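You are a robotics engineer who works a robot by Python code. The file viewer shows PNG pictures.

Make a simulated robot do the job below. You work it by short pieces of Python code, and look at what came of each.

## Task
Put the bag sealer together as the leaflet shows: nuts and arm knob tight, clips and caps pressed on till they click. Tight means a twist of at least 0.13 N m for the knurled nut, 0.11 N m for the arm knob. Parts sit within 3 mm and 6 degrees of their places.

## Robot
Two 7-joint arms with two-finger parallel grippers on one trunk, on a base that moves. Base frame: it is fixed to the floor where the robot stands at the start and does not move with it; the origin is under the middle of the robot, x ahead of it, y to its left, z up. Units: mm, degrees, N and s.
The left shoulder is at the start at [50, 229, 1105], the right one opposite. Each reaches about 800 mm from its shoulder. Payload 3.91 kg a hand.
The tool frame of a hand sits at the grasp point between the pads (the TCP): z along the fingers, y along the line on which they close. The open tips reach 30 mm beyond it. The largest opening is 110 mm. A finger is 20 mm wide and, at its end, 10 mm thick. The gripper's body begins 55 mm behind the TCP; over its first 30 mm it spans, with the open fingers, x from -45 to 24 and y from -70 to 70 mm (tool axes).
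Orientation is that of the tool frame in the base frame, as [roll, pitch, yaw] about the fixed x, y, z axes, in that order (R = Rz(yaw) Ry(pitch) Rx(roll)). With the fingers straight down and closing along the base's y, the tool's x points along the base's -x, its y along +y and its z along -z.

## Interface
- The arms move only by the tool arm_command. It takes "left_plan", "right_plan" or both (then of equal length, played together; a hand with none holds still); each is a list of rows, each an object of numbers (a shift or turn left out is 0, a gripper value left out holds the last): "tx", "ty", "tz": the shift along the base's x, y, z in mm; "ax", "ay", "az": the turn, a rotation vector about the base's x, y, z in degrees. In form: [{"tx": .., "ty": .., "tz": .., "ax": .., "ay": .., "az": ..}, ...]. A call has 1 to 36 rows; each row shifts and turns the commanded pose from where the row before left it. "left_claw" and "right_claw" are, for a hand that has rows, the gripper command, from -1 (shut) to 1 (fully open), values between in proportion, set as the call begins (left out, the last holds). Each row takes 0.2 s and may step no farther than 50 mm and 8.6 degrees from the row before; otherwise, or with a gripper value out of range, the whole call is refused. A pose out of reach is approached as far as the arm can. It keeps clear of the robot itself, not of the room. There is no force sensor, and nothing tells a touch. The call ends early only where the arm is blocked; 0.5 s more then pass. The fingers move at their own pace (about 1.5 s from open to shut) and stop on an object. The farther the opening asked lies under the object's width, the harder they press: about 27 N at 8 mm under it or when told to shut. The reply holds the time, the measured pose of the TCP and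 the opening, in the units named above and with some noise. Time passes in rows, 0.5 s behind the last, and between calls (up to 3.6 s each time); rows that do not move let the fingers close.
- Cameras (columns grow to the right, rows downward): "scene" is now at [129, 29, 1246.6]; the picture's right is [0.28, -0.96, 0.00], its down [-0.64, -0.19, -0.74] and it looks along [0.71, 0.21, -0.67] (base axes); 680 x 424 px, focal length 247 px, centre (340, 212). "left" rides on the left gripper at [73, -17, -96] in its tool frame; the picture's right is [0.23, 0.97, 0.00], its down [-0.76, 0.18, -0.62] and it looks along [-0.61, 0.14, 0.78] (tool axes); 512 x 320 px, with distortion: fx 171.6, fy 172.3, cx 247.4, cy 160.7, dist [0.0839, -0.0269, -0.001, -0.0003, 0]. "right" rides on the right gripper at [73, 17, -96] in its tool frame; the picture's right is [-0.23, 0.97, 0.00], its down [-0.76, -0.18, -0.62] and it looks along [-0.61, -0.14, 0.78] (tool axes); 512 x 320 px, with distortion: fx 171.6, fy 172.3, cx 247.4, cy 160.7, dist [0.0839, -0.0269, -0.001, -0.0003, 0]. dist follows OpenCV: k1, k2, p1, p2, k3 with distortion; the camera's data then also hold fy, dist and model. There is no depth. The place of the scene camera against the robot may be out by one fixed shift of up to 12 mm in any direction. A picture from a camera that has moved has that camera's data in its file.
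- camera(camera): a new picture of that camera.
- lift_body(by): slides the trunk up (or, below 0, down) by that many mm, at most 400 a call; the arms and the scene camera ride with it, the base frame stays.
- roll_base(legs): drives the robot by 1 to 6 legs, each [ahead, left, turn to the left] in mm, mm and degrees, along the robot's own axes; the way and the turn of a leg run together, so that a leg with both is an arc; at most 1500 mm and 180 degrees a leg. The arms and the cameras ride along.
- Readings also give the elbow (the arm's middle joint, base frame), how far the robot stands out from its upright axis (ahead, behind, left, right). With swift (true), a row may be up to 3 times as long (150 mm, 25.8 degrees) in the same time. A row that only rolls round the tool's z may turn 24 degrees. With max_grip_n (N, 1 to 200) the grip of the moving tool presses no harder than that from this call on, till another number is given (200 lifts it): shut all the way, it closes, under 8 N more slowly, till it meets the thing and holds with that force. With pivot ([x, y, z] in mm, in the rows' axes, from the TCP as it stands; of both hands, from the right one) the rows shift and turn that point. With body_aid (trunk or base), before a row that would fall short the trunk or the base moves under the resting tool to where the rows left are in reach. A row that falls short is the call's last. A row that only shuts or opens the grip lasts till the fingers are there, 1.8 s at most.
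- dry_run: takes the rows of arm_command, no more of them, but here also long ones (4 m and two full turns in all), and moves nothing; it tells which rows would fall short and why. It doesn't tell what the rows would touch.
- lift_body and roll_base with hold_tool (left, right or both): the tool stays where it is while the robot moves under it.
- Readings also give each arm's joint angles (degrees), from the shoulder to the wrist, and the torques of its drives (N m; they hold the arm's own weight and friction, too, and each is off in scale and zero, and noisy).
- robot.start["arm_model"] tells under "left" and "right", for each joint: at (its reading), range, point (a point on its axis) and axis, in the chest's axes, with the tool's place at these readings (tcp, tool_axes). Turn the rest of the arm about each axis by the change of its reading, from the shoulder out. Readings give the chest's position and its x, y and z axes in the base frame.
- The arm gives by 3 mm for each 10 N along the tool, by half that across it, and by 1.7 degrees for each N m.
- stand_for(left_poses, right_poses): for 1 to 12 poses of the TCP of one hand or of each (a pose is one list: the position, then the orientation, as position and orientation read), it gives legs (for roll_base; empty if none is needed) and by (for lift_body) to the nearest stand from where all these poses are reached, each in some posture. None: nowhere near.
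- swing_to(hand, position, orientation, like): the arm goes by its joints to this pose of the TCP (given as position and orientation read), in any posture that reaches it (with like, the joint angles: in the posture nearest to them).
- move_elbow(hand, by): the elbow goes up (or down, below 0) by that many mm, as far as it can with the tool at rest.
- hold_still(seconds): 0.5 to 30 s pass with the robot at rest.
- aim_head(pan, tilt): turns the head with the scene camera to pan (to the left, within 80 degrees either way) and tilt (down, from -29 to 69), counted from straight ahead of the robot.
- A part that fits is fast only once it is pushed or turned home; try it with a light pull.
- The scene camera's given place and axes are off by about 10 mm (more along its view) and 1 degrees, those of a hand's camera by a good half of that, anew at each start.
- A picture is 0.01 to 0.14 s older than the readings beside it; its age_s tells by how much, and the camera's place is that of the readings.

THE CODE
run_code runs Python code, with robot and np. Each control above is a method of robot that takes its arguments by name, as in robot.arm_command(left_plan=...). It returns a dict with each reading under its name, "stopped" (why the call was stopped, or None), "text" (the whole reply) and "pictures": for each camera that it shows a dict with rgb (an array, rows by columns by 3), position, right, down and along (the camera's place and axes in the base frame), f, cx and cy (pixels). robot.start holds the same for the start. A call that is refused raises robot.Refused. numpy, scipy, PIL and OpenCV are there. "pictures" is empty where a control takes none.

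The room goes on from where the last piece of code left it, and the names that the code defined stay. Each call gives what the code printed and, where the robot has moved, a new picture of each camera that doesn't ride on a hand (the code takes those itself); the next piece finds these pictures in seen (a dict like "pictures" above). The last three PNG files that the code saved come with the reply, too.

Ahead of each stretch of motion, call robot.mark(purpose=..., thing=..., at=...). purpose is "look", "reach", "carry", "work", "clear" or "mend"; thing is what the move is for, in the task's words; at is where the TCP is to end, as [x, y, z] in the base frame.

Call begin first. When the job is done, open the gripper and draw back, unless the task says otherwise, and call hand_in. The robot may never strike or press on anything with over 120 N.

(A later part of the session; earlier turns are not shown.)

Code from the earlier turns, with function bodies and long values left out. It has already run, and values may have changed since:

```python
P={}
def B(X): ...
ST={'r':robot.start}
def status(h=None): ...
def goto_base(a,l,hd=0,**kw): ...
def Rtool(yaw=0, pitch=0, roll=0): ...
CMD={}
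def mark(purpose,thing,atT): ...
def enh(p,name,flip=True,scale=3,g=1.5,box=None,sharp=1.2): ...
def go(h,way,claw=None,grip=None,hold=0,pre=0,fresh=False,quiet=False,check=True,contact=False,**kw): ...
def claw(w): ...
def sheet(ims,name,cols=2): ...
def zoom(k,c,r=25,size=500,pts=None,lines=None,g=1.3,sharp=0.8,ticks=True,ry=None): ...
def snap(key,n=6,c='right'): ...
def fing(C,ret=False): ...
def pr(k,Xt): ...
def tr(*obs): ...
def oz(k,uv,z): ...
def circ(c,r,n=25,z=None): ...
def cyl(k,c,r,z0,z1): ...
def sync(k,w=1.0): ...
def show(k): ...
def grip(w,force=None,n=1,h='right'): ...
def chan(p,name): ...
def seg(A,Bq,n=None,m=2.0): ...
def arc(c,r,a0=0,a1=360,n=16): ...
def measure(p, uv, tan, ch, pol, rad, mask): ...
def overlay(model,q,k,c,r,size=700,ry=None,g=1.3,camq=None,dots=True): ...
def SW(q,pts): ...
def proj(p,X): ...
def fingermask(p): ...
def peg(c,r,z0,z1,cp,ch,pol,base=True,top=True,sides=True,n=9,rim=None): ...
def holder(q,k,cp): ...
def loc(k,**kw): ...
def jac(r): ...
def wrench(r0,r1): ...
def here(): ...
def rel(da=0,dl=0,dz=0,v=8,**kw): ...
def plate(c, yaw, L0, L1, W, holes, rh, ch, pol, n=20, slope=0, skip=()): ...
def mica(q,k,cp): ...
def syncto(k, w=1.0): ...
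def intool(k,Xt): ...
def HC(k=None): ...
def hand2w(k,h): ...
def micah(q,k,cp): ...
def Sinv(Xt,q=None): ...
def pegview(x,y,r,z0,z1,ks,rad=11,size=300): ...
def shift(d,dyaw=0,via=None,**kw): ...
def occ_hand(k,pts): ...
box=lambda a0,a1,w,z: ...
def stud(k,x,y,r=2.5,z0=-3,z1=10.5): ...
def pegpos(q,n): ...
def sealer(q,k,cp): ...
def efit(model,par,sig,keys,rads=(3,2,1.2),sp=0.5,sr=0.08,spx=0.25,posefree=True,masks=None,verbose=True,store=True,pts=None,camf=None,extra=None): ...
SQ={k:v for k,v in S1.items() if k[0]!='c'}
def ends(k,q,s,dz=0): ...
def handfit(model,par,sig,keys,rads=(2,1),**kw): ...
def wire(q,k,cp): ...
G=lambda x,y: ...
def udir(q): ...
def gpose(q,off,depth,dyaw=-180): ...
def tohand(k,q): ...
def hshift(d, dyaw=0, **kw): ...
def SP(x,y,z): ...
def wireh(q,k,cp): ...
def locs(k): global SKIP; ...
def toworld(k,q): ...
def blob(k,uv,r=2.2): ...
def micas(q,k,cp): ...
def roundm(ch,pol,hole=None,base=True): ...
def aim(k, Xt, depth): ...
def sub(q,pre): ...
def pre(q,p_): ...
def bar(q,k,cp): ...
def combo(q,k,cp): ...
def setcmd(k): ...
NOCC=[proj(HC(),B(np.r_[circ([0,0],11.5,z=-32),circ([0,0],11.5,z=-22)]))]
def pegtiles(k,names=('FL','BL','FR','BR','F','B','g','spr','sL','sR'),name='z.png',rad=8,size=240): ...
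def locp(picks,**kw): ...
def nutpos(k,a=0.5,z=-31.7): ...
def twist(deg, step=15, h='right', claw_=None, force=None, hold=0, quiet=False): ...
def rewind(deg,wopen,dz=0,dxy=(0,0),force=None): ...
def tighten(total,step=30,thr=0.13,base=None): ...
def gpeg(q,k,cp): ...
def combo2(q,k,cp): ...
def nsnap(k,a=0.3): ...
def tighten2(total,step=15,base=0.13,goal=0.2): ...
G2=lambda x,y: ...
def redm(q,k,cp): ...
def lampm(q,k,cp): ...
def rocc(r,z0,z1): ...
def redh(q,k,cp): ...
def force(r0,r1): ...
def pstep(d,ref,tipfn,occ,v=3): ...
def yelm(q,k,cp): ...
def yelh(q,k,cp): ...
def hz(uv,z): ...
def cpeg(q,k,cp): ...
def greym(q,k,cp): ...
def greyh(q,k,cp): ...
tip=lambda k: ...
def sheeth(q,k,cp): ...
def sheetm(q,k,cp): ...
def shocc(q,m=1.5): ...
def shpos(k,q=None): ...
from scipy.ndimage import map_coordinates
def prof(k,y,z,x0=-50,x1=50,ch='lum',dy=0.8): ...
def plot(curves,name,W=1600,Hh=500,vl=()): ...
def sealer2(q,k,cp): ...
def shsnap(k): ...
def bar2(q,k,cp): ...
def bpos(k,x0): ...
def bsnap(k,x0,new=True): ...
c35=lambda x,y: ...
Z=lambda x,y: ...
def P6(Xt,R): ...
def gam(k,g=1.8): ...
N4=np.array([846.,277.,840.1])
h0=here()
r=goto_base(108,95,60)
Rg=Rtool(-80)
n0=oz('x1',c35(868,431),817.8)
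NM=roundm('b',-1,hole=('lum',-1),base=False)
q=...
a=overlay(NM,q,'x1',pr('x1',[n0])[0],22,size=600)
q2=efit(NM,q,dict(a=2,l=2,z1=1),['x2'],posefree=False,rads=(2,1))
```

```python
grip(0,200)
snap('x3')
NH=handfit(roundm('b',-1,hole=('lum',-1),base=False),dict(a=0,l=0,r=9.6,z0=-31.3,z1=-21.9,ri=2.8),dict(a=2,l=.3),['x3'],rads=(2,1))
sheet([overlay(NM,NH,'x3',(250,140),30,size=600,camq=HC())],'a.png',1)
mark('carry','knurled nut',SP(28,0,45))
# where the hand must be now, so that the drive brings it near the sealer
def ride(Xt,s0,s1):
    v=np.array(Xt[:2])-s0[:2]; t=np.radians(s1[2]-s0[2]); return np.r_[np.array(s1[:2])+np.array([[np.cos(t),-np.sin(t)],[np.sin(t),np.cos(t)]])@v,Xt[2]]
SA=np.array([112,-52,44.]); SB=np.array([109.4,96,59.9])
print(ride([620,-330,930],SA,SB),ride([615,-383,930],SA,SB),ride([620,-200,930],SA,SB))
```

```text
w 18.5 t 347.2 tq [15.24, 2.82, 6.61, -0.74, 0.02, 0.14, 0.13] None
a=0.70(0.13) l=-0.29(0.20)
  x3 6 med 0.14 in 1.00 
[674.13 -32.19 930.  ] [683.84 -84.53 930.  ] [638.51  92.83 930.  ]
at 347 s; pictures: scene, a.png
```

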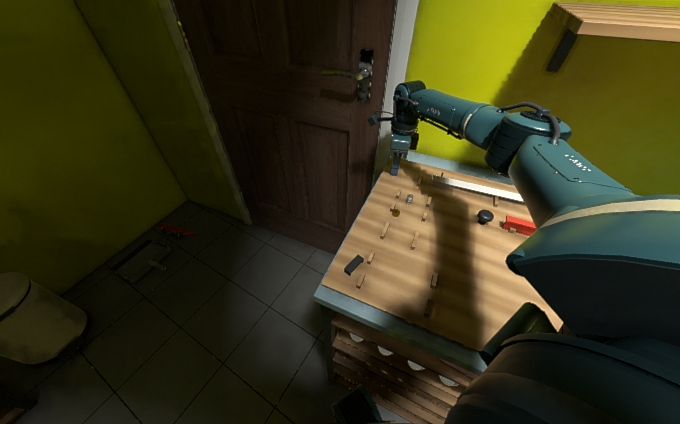

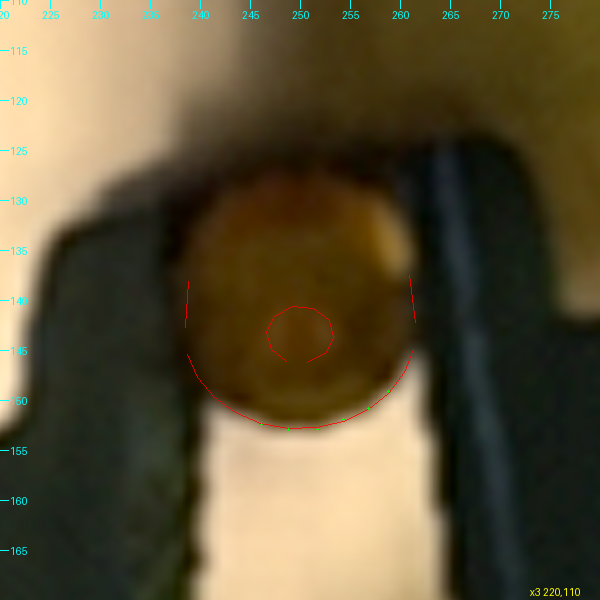

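```python
h0=here()
go('right',[(B(h0+[-4,-3,40]),None,20),(B([635,95,925]),Rtool(15),30)],blend=25,w=8)
snap('x4')
r=goto_base(112,-52,44); CMD.clear(); status()
snap('x5'); snap('s14',6,'scene')
enh(P['x4'],'a.png',False,3.5,g=1.4); enh(P['x5'],'b.png',False,3.5,g=1.4)
```

```text
rows 16 err T [ 0.48  1.9  -0.3 ] rot [-0.05  0.19 -0.1 ]
right T [635.48  96.9  924.7 ] zdir [-0. -0. -1.] yaw 14.9 w 18.5 q [78.3, 107.6, -79.4, 126.1, -87.3, 87.6, -116.5]
t 350.8 base [109.4   95.98] 59.9 chest z 1109.5 stopped None
left T [ 249.23  513.43 1119.  ] zdir [ 0. -0. -1.] yaw 44.0 w 110.1 q [110.7, 49.2, -84.2, 80.3, -79.5, 113.3, -146.0]
right T [ 619.79 -194.97  924.  ] zdir [-0.  0. -1.] yaw -0.4 w 18.5 q [78.3, 107.7, -79.3, 126.1, -87.3, 87.5, -117.0]
t 352.6 base [112.17 -52.07] 44.0 chest z 1107.9 stopped None
at 353 s; pictures: scene, a.png, b.png
```

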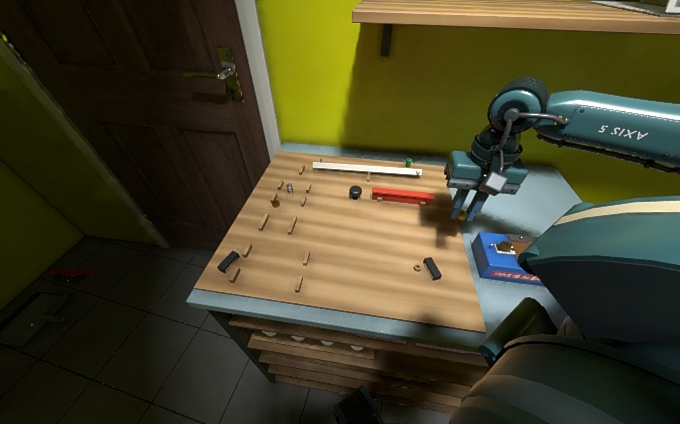

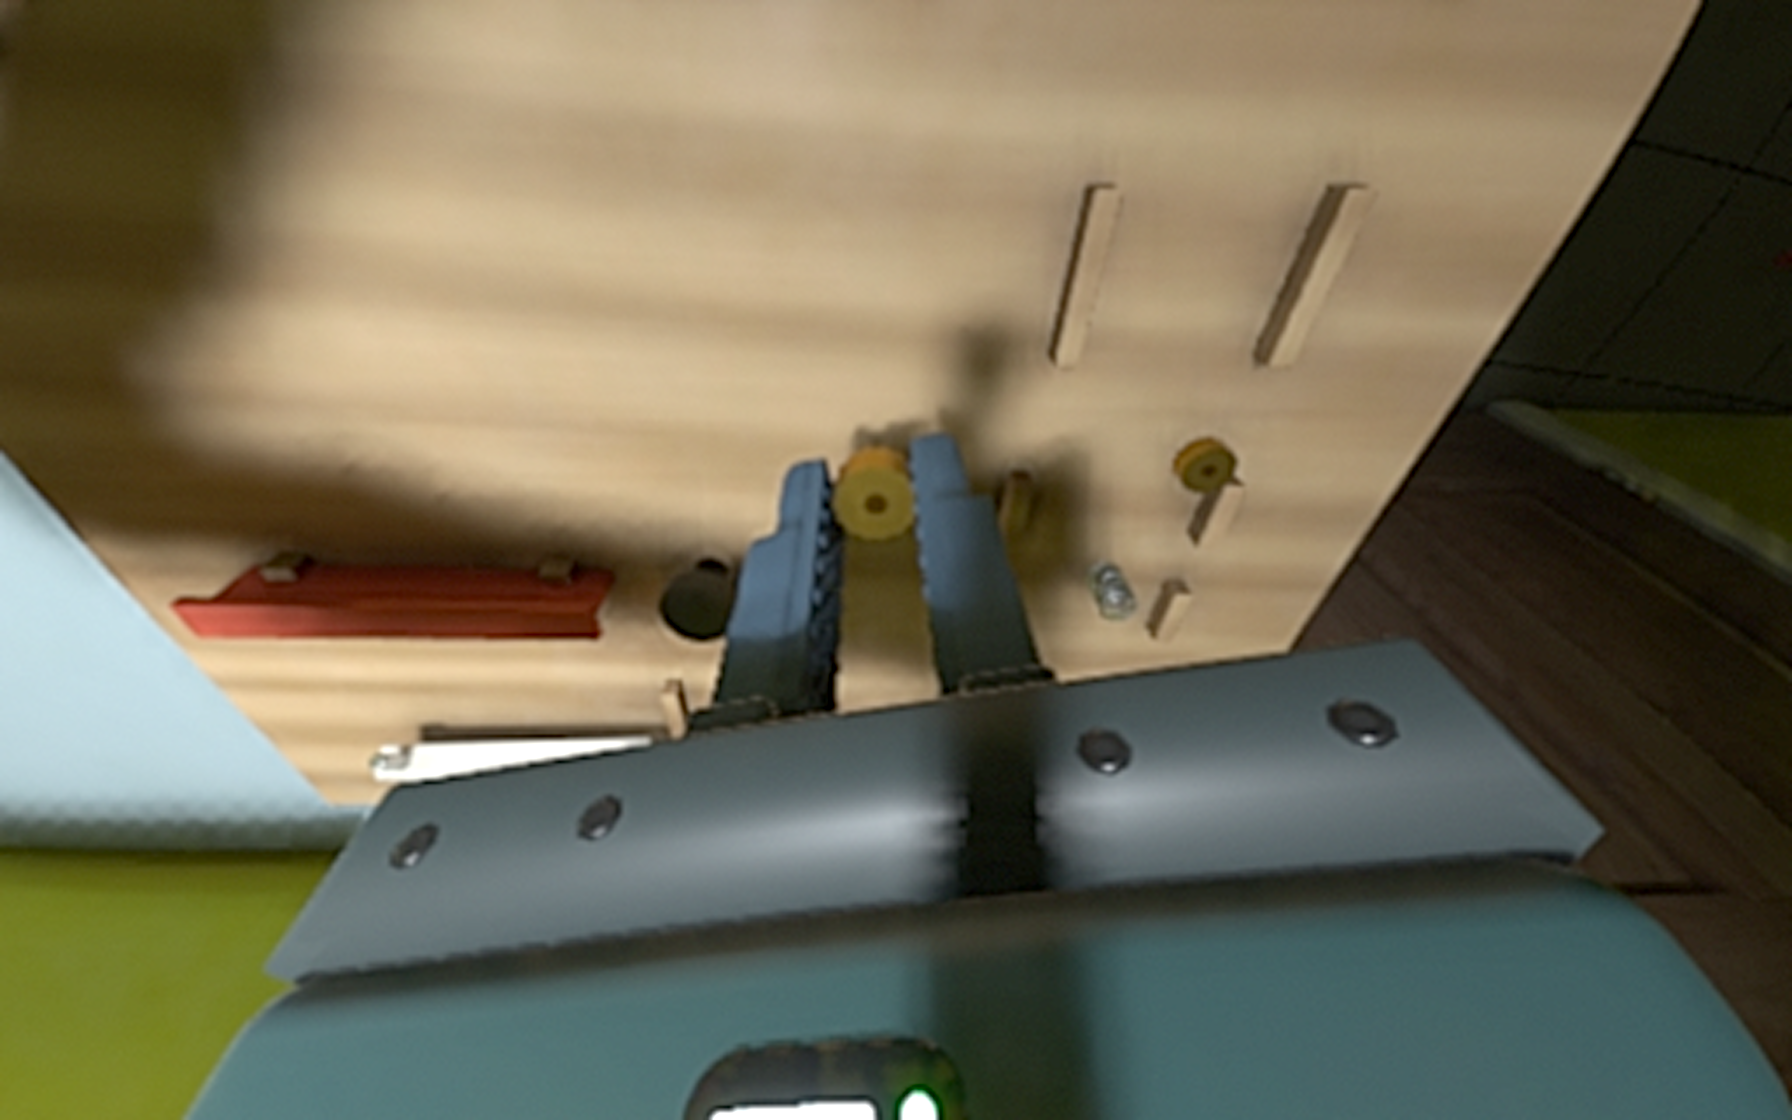

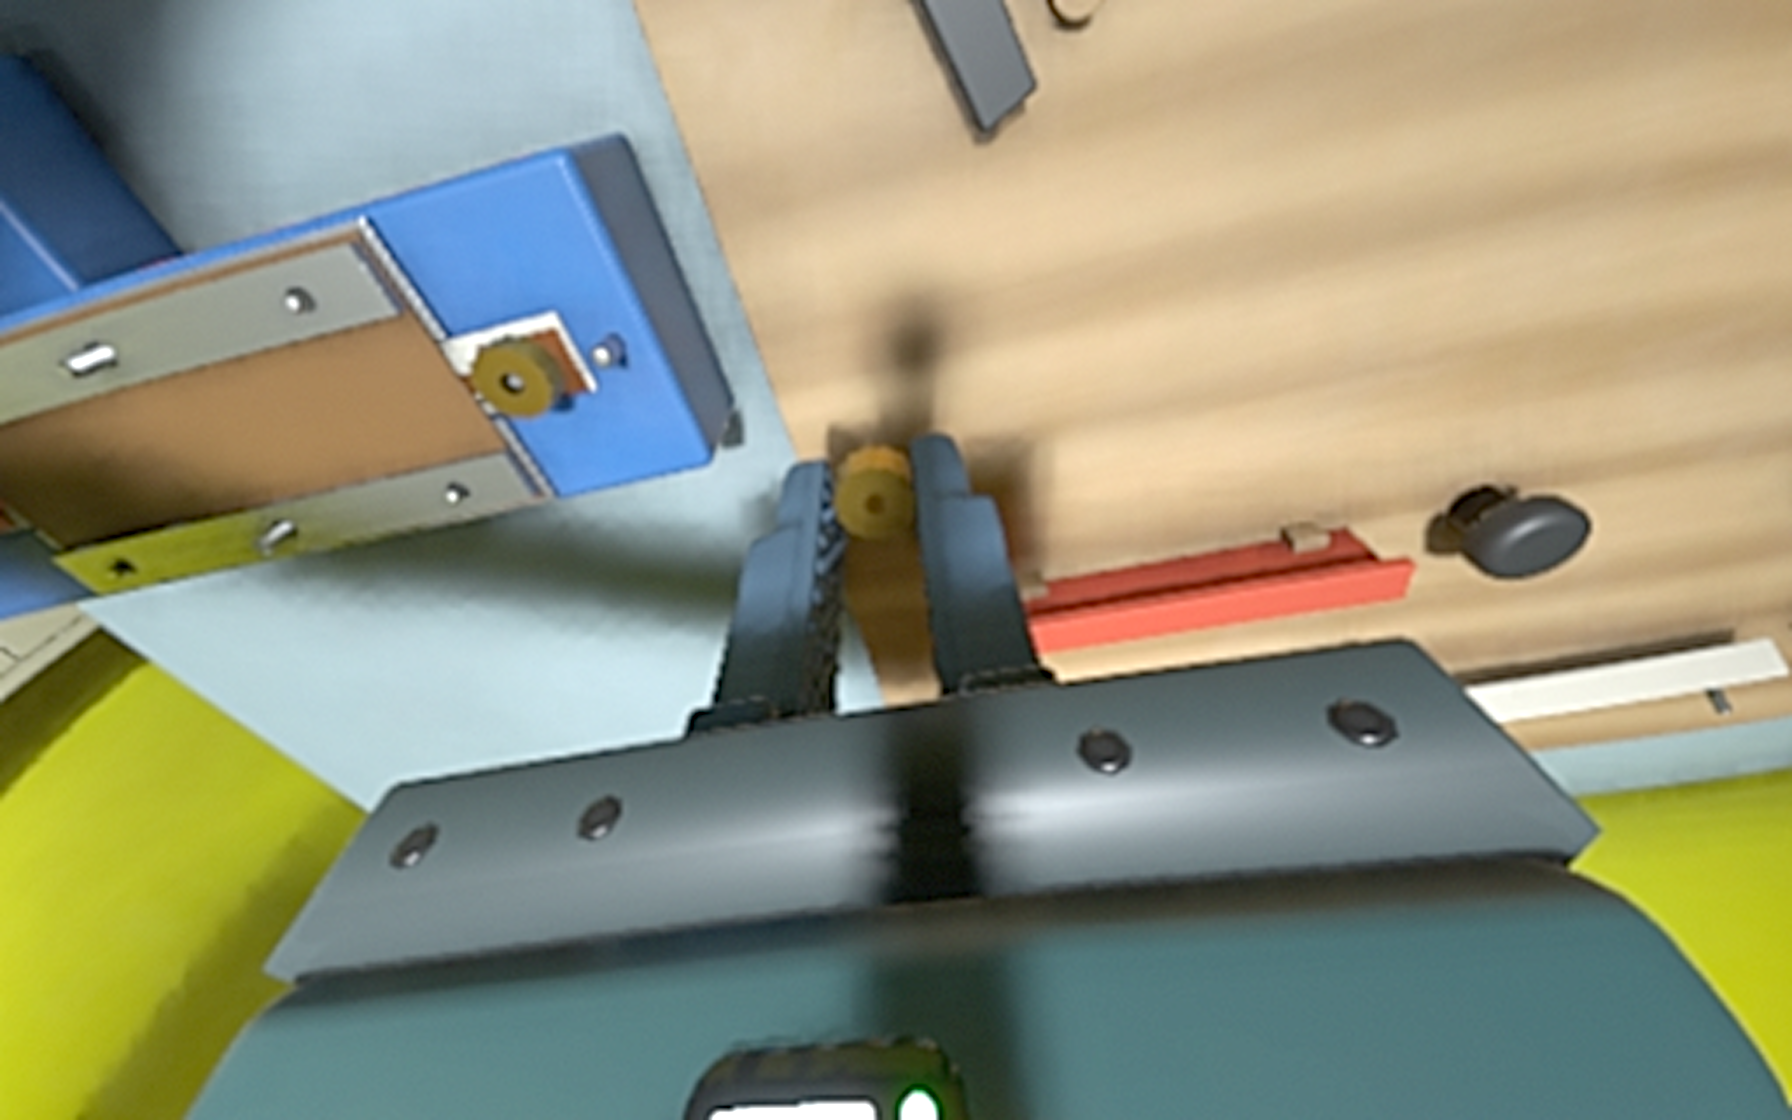

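```python
def nutin(q,k,cp):
    return [(arc([q['a'],q['l'],q['z1']],q['r'],-60,60,9),'b',-1),(arc([q['a'],q['l'],q['z1']],q['ri'],0,360,12),'lum',-1),(arc([q['a'],q['l'],q['z0']],q['r'],130,230,7),'b',-1)]
NH=efit(nutin,dict(a=0.5,l=0,r=9.5,z0=-31.3,z1=-21.9,ri=2.6),dict(a=2,l=.5,r=.3,ri=.3,z0=1),['x4'],posefree=False,camf=HC,masks={'x4':np.ones((320,512))},rads=(2,1))
a=overlay(nutin,NH,'x4',(250,140),25,size=600,camq=HC())
P['x5']['occ']=NOCC; efit(sealer2,SQ,{},['x5'],rads=(3,1.5,1),sp=1.5); show('x5')
b=overlay(sealer2,SQ,'x5',(110,110),110,size=900,ry=80)
ZN=31.3
Xs=SP(28,0,16+7+ZN); Rn=Rtool(2); Xs=Xs-B([0,0,0])-np.array([NH['a'],0,0])
go('right',[(B(Xs+[0,25,10]),Rn,35),(B(Xs+[-0.5,0,0]),Rn,14)],hold=1,blend=15)
snap('x6'); P['x6']['occ']=NOCC; efit(sealer2,SQ,{},['x6'],rads=(3,1.5,1),sp=1.5); show('x6'); nutpos('x6',NH['a'],-ZN)
sheet([a,b],'a.png',2)
sheet([overlay(sealer2,SQ,'x6',(256,110),200,size=1800,ry=110)],'b.png',1)
```

```text
a=0.75(0.10) l=-0.53(0.09) r=9.49(0.21) z0=-31.76(0.67) ri=2.59(0.06)
  x4 17 med 0.04 in 0.88 
  x5 61 med 0.12 in 0.95 [ 0.08 -0.11  0.52 -0.14  0.02  0.09]
x5 TCP [ 620.31 -194.48  924.69] zdir [ -0.24  -0.08 -57.3 ] yaw -0.29 w 18.5 
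rows 10 err T [-1.23  1.49  0.71] rot [-0.   0.1 -0.3]
right T [ 612.23 -381.44  910.3 ] zdir [-0. -0. -1.] yaw 1.7 w 18.5 q [79.2, 132.7, -88.9, 114.7, -86.2, 80.8, -156.2]
t 355.5 base [112.11 -52.48] 44.0 chest z 1110.6 stopped None
  x6 43 med 0.24 in 0.77 [ 0.83  1.67 -1.19 -0.2  -0.1   0.1 ]
x6 TCP [ 614.24 -380.07  908.77] zdir [ -0.08  -0.24 -57.3 ] yaw 1.84 w 18.5 ('cmd-diff', array([ 0.78,  2.86, -0.82]))
nut [28.27  2.75 22.18]
at 355 s; pictures: scene, a.png, b.png
```

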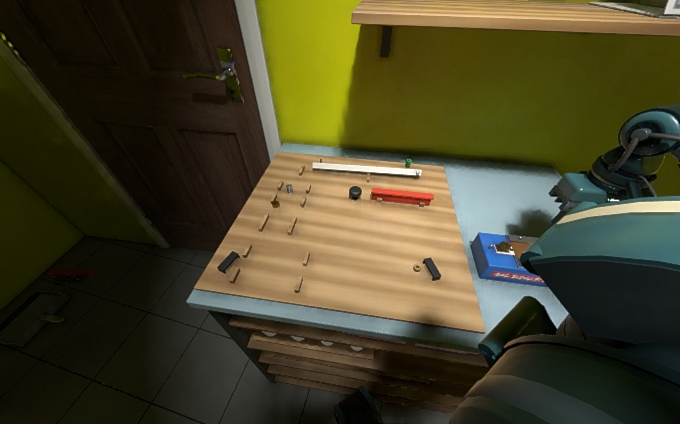

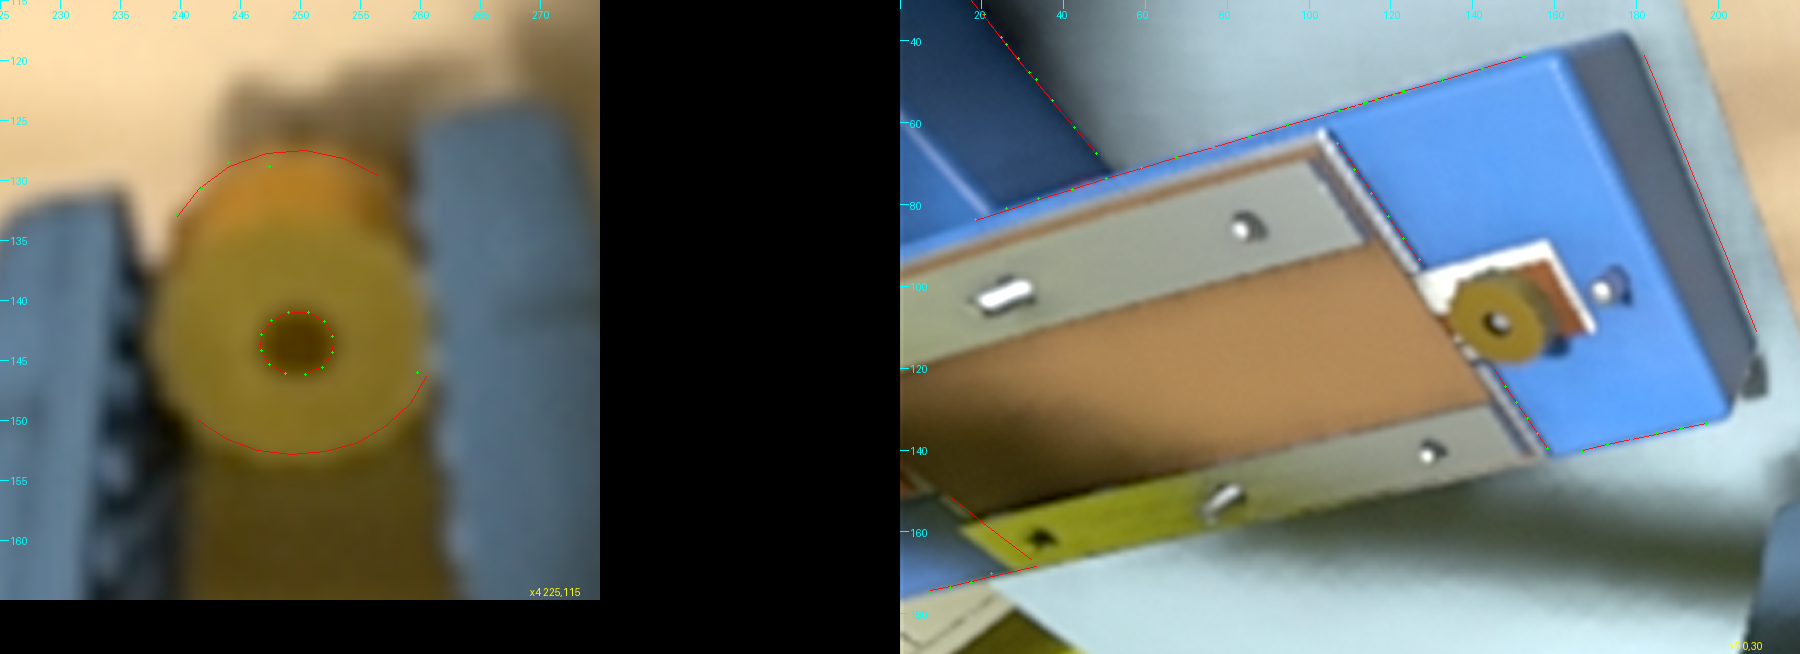

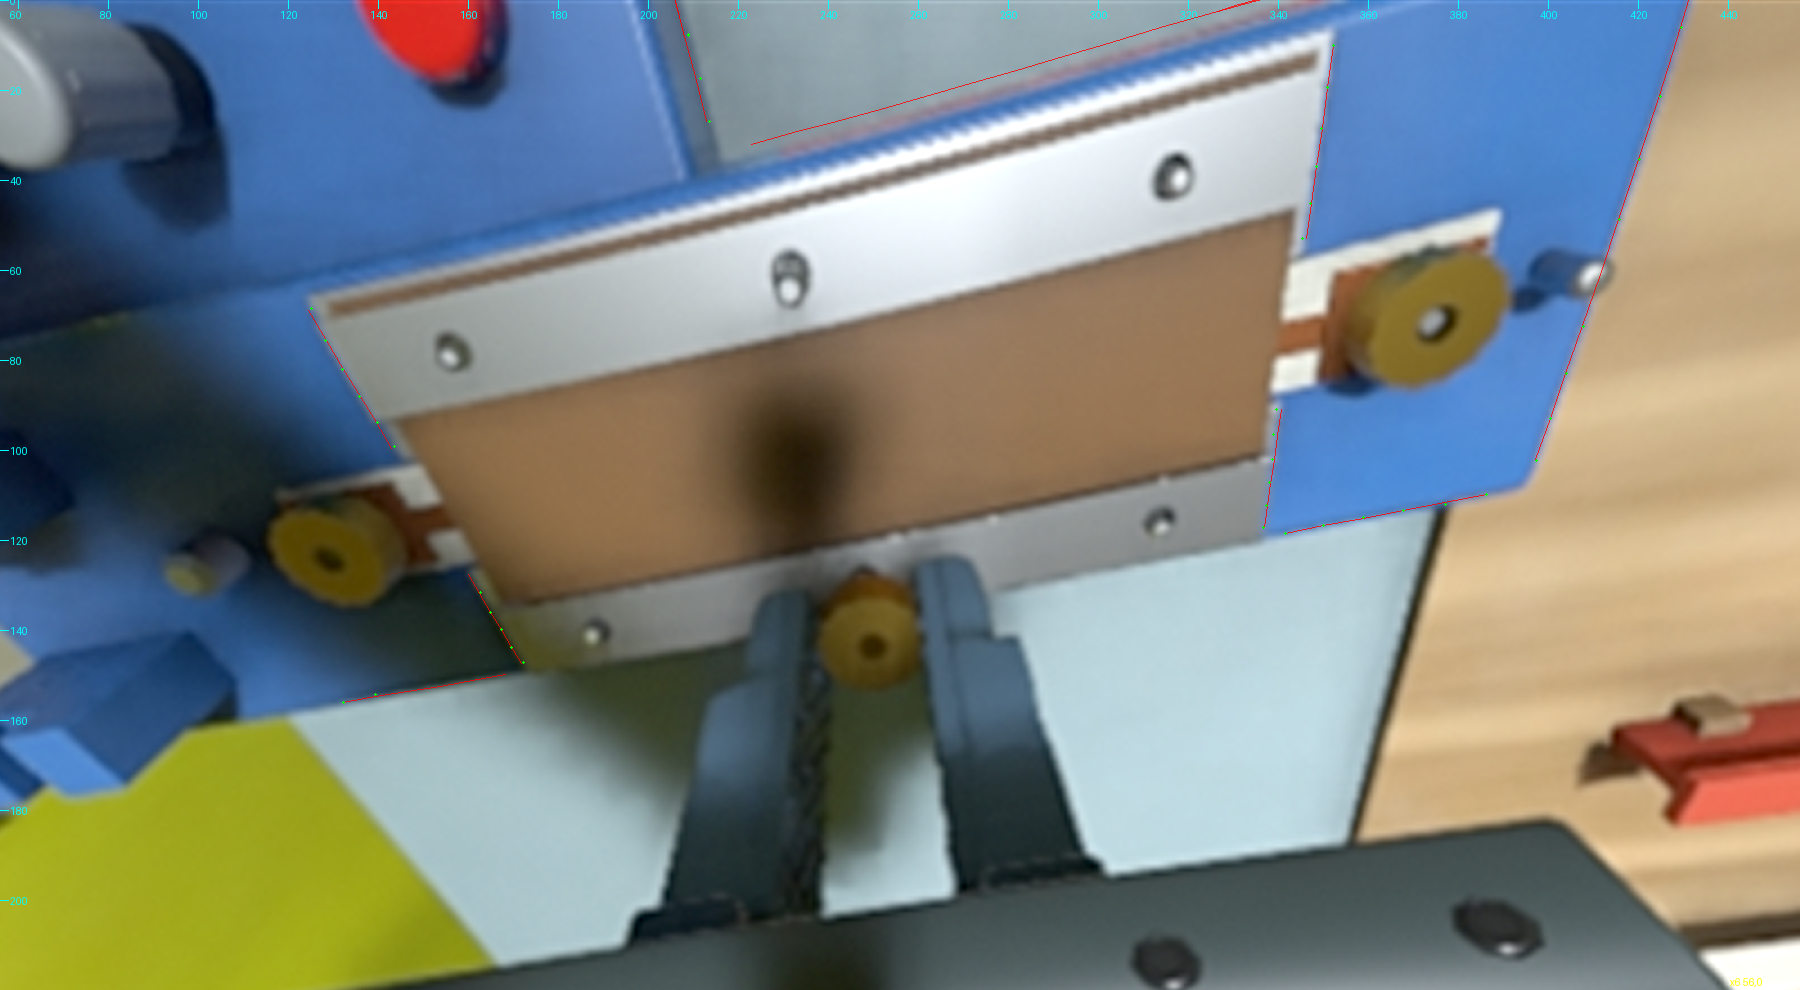

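```python
def blob(k,uv,rad=3.0,pol=1):
    im=chan(P[k],'lum'); g=np.arange(-rad,rad+.01,0.1); U,V=np.meshgrid(uv[0]+g,uv[1]+g); a=map_coordinates(im,[V,U],order=3)*pol
    m=(U-uv[0])**2+(V-uv[1])**2<rad**2; i=np.argmax(np.where(m,a,-1e9)); c=np.array([U.flat[i],V.flat[i]]); pk=a.flat[i]
    U,V=np.meshgrid(c[0]+g,c[1]+g); a=map_coordinates(im,[V,U],order=3)*pol; m=(U-c[0])**2+(V-c[1])**2<rad**2; lo=np.percentile(a[m],30); w=np.clip(a-(lo+0.5*(pk-lo)),0,None)*m
    return np.array([(U*w).sum(),(V*w).sum()])/w.sum()
PT={'pFL':(-28,60,9),'pFR':(-28,-60,9),'pBL':(28,60,9),'pBR':(28,-60,9),'sF':(-28,0,16.2),'tL':(0,100,9.5),'g':(0,124,9)}
def ptiles(k,names,r=9):
    return [zoom(k,pr(k,[SP(*PT[n])])[0],r,300,lines=[pr(k,circ(SP(*PT[n]),1.3))]) for n in names]
def sealer3(q,k,cp):
    E=[]; sg=lambda A,Bq,n=8,m=2:seg(SW(q,A),SW(q,Bq),n,m); yn,yf=q['yn'],q['yf']; cx=cp[0]-q['a']
    for x0,x1 in((-39,-11.5),(11.5,39)): E+=[(sg([x1,yn,0],[x0,yn,0],6),'blue',-1),(sg([x0,yf,0],[x1,yf,0],6),'blue',-1)]
    E+=[(sg([q['bF'],-78,q['bz']],[q['bF'],78,q['bz']],24),'blue',1),(sg([q['bB'],78,q['bz']],[q['bB'],-78,q['bz']],24),'blue',1)]
    return E
SQ3=dict(SQ,bF=-20.1,bB=20,bz=5.3)
names=['pFL','pFR','pBL','pBR','sF','tL']
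pts=[('x6',(lambda q,n=n:[SW(q,PT[n])]),blob('x6',pr('x6',[SP(*PT[n])])[0]),0.25) for n in names]
q=efit(sealer3,SQ3,dict(bF=1,bB=1.5),['x6'],rads=(2,1.2,1),sp=1.5,pts=pts); show('x6'); nutpos('x6',NH['a'],-ZN)
sheet(ptiles('x6',names),'a.png',6)
sheet([overlay(sealer3,q,'x6',(240,90),130,size=1600,ry=80)],'b.png',1)
```

```text
bF=-19.83(0.09) bB=18.83(0.11)
  x6 72 med 0.15 in 0.88 [ 0.53  0.47 -0.34  0.03 -0.01  0.16]
  pts 0.2,0.1 -0.4,0.1 0.0,0.5 -0.1,0.3 -0.1,-0.2 -0.2,-0.3
x6 TCP [ 613.53 -380.56  909.57] zdir [ -0.07   0.01 -57.3 ] yaw 1.90 w 18.5 ('cmd-diff', array([ 0.07,  2.38, -0.02]))
nut [27.56  2.41 22.98]
at 355 s; pictures: a.png, b.png
```

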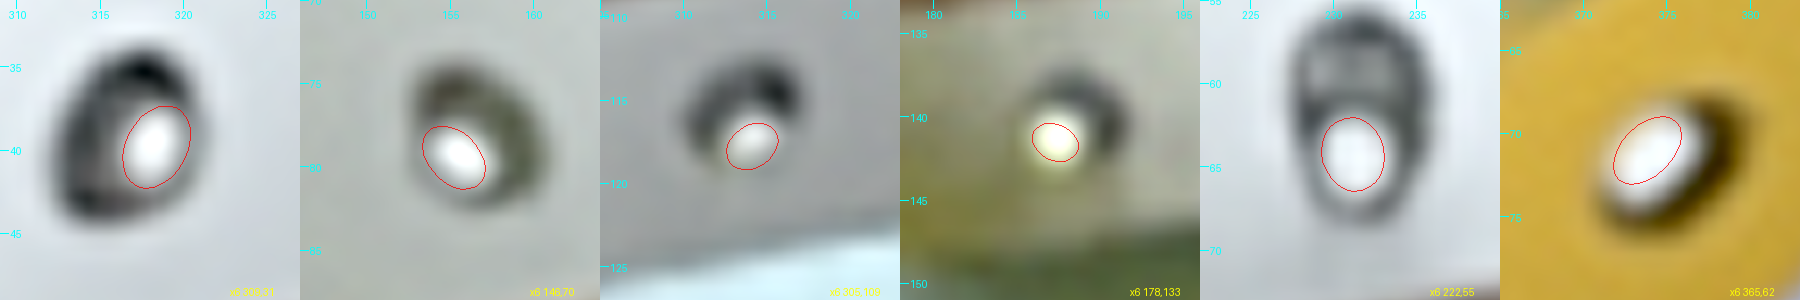

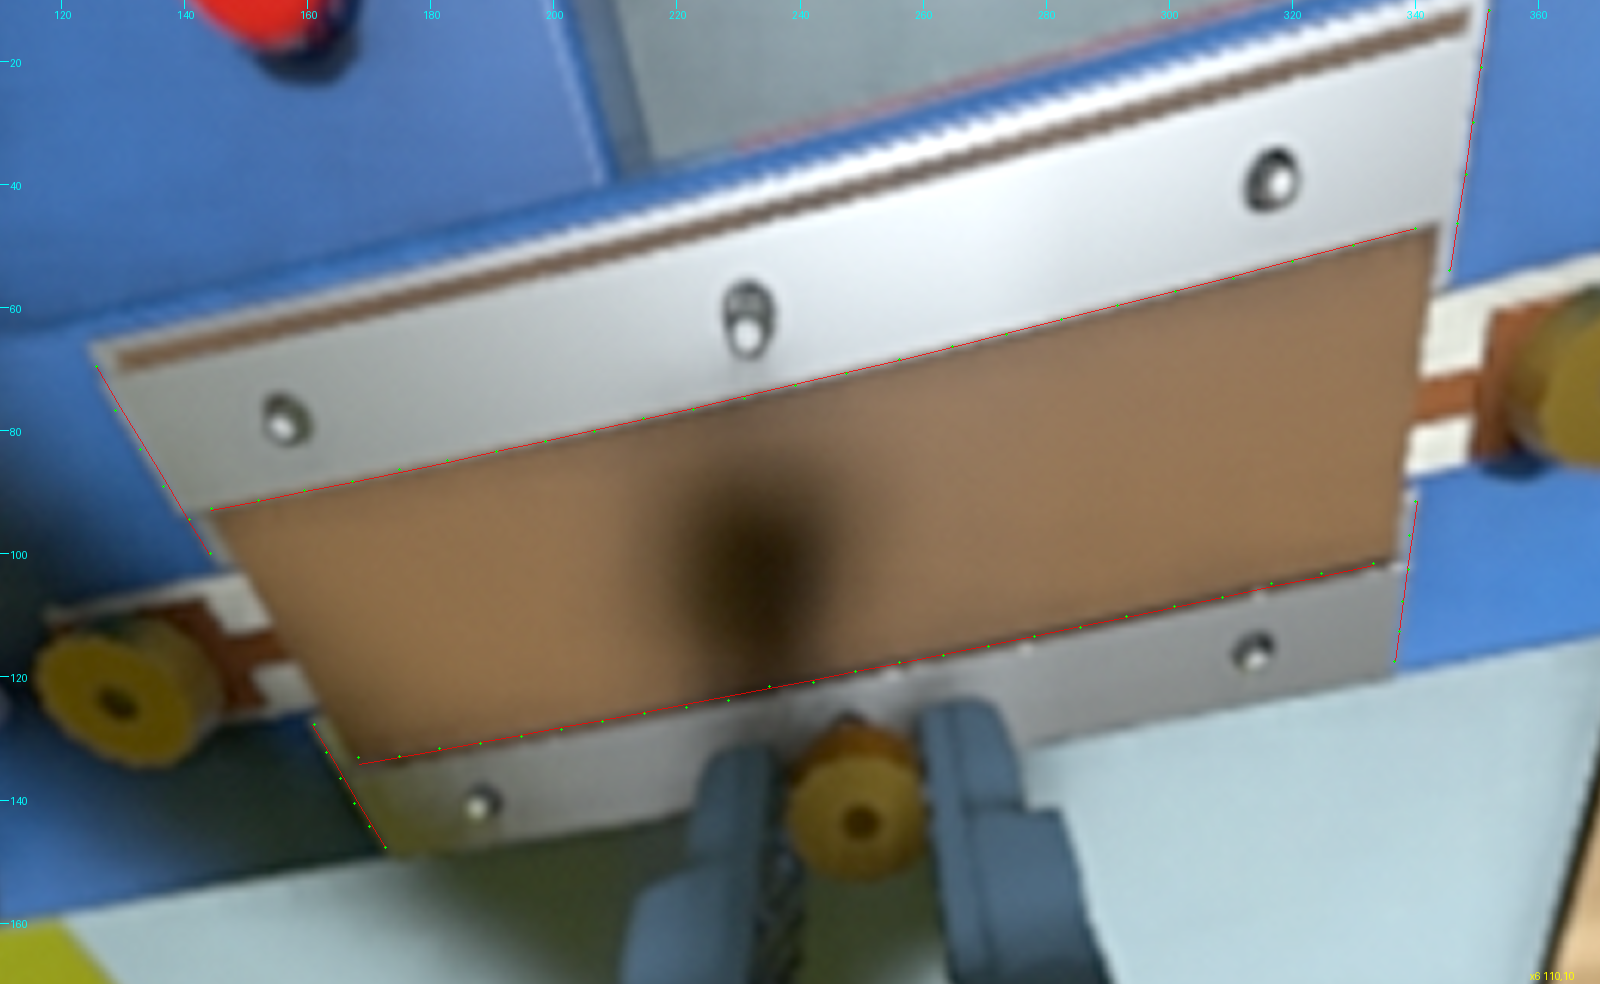

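```python
SQ3=q
def loc3(k,names=('pFL','pFR','pBL','pBR','sF','tL'),occ=None,sp=1.5):
    P[k]['occ']=occ if occ is not None else NOCC
    efit(sealer3,SQ3,{},[k],rads=(3,1.5),sp=sp,verbose=False); m=fingermask(P[k]); pts=[]
    for n in names:
        uv=pr(k,[SP(*PT[n])])[0]
        if 5<uv[0]<506 and 5<uv[1]<314 and m[int(uv[1]),int(uv[0])]>0: pts.append((k,(lambda q,n=n:[SW(q,PT[n])]),blob(k,uv,2.5),0.25))
    efit(sealer3,SQ3,{},[k],rads=(1.2,1),sp=sp,pts=pts or None); show(k)
def npos(k): v=Sinv(hand2w(k,[NH['a'],NH['l'],-ZN])); print('nut',v); return v
v=npos('x6')
shift([28-v[0],-v[1],-5.3],v=3,hold=1)
snap('x7'); loc3('x7'); v=npos('x7')
sheet([zoom('x7',(250,135),30,700,lines=cyl('x7',SP(28,0,0),2.5,860.6,871.5))],'a.png',1)
```

```text
nut [27.57  1.88 22.98]
rows 5 err T [-0.33  1.39  0.21] rot [-0.   0.1 -0.3]
right T [ 613.56 -383.42  904.5 ] zdir [-0. -0. -1.] yaw 1.7 w 18.5 q [79.2, 132.7, -89.1, 114.3, -86.2, 80.7, -156.7]
t 356.5 base [112.07 -52.57] 44.0 chest z 1105.4 stopped None
  x7 71 med 0.16 in 0.90 [ 0.58  0.27  0.68  0.06 -0.02  0.12]
  pts 0.1,0.2 -0.5,0.1 0.1,0.4 -0.3,0.4 -0.1,-0.2 -0.1,-0.4
x7 TCP [ 614.16 -382.79  905.21] zdir [ -0.04   0.06 -57.3 ] yaw 1.93 w 18.5 ('cmd-diff', array([0.27, 2.02, 0.93]))
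nut [28.2  -0.33 18.63]
at 357 s; pictures: scene, a.png
```

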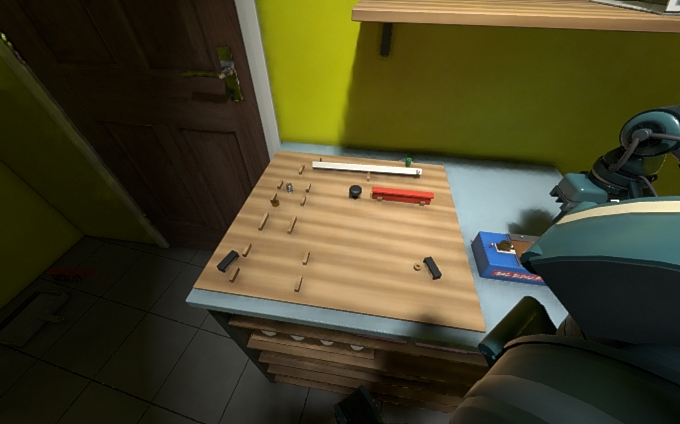

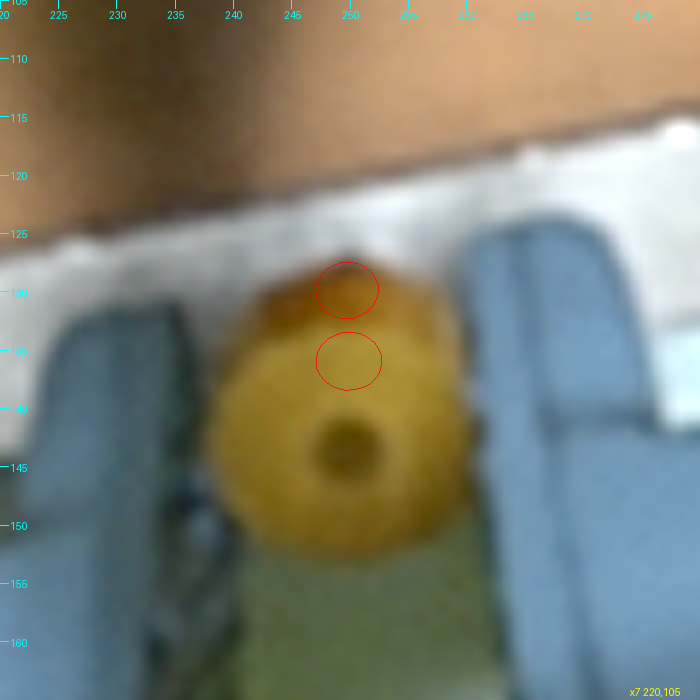

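```python
r0=ST['r']
shift([-0.1,0.2,-7],via=[-0.1,0.2,-0.8],v=2.2,blend=0.5,contact=True,quiet=True)
F_=force(r0,ST['r']); print(F_)
if abs(F_[2])<3:
    shift([0,0,-4.2],v=2,contact=True); print(force(r0,ST['r']))
snap('x8'); loc3('x8'); v=npos('x8')
sheet([zoom('x8',(250,135),30,700,lines=cyl('x8',SP(28,0,0),2.5,860.6,871.5))],'a.png',1)
```

```text
[  1.4    1.75 -16.76]
  x8 70 med 0.20 in 0.86 [ 0.51  0.3  -0.37  0.08  0.01  0.06]
  pts 0.0,0.2 -0.6,0.2 0.1,0.5 -0.5,0.1 -0.2,-0.3 -0.1,-0.3
x8 TCP [ 613.98 -382.65  901.54] zdir [  0.12  -0.1  -57.3 ] yaw 1.89 w 18.5 ('cmd-diff', array([0.18, 1.97, 4.25]))
nut [28.09 -0.27 14.96]
at 358 s; pictures: scene, a.png
```

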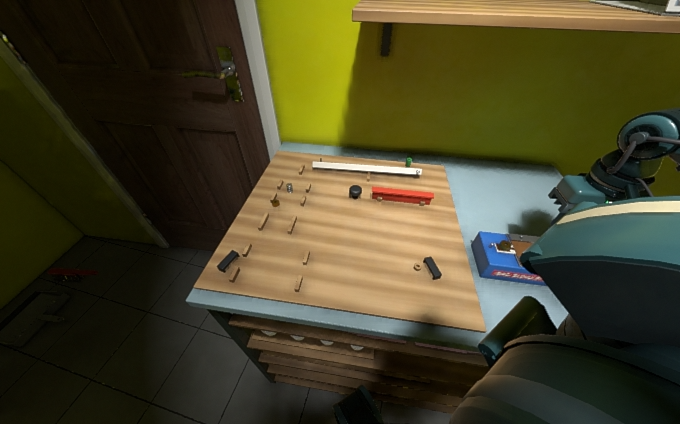

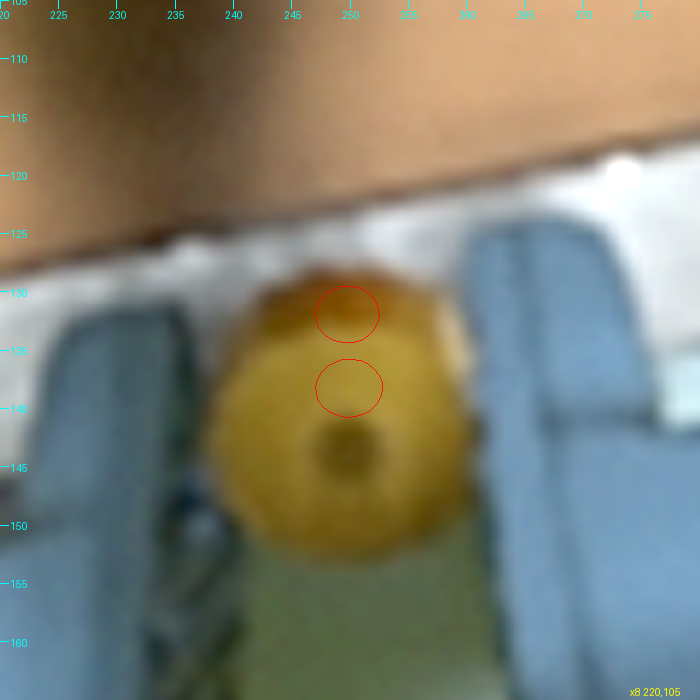

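```python
mark('work','knurled nut',SP(28,0,37))
shift([0,0,2.6],v=2,contact=True,quiet=True); print(force(r0,ST['r']))
r=twist(60,15); print(force(r0,r))
snap('x9'); loc3('x9'); v=npos('x9')
sheet([zoom('x9',(250,135),30,700,lines=cyl('x9',SP(28,0,0),2.5,860.6,871.5))],'a.png',1)
```

```text
[ 0.26  0.17 -6.95]
twist 60 err [-0.81  1.87  0.51] rot [-0.14  0.03 -0.3 ] z 900.4 w 18.5 q7 -96.4 tq [-3.82, 2.34, 7.65, -1.2, 0.29, 0.46, 0.14] 
[-2.44 -0.02 -1.61]
  x9 39 med 0.13 in 0.87 [ 0.48  0.32  0.68  0.02 -0.    0.06]
  pts 0.7,0.0 1.0,-0.1 0.8,0.2 1.0,-0.6
x9 TCP [ 614.1  -383.32  901.29] zdir [ -0.01  -0.09 -57.3 ] yaw -58.22 w 18.5 ('cmd-diff', array([0.31, 1.3 , 1.4 ]))
nut [27.31 -1.34 14.7 ]
at 360 s; pictures: scene, a.png
```

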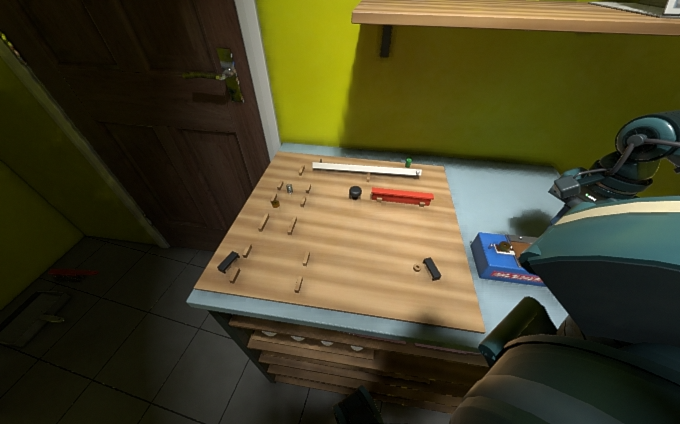

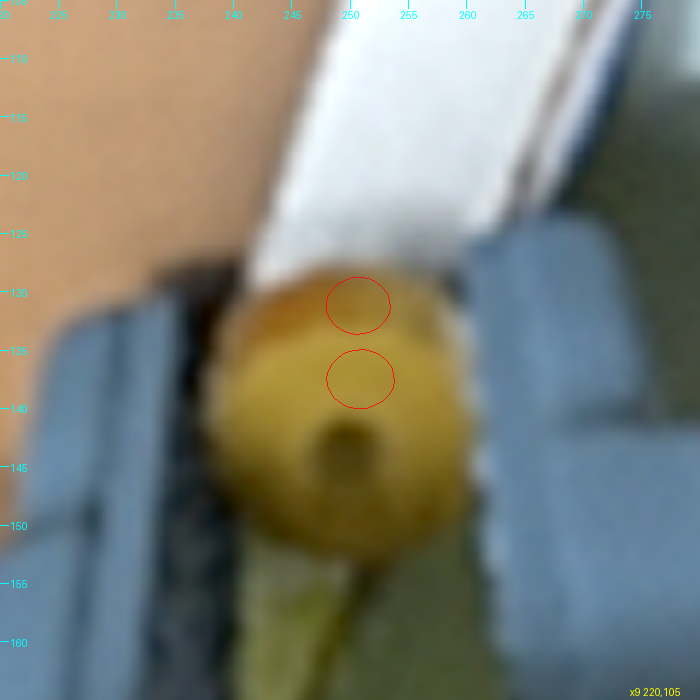

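```python
sheet([overlay(sealer3,SQ3,'x9',(230,110),170,size=1700,ry=110)],'a.png',1)
sheet(ptiles('x9',['pFL','pFR','pBL','pBR','sF','tL']),'b.png',6)
```

```text
code26:9: RuntimeWarning: invalid value encountered in divide
  im=Image.fromarray((np.clip(im/np.percentile(im,99.5),0,1)**(1/g)*255).astype(np.uint8)); d=ImageDraw.Draw(im,'RGBA')
code26:9: RuntimeWarning: invalid value encountered in cast
  im=Image.fromarray((np.clip(im/np.percentile(im,99.5),0,1)**(1/g)*255).astype(np.uint8)); d=ImageDraw.Draw(im,'RGBA')
at 360 s; pictures: a.png, b.png
```

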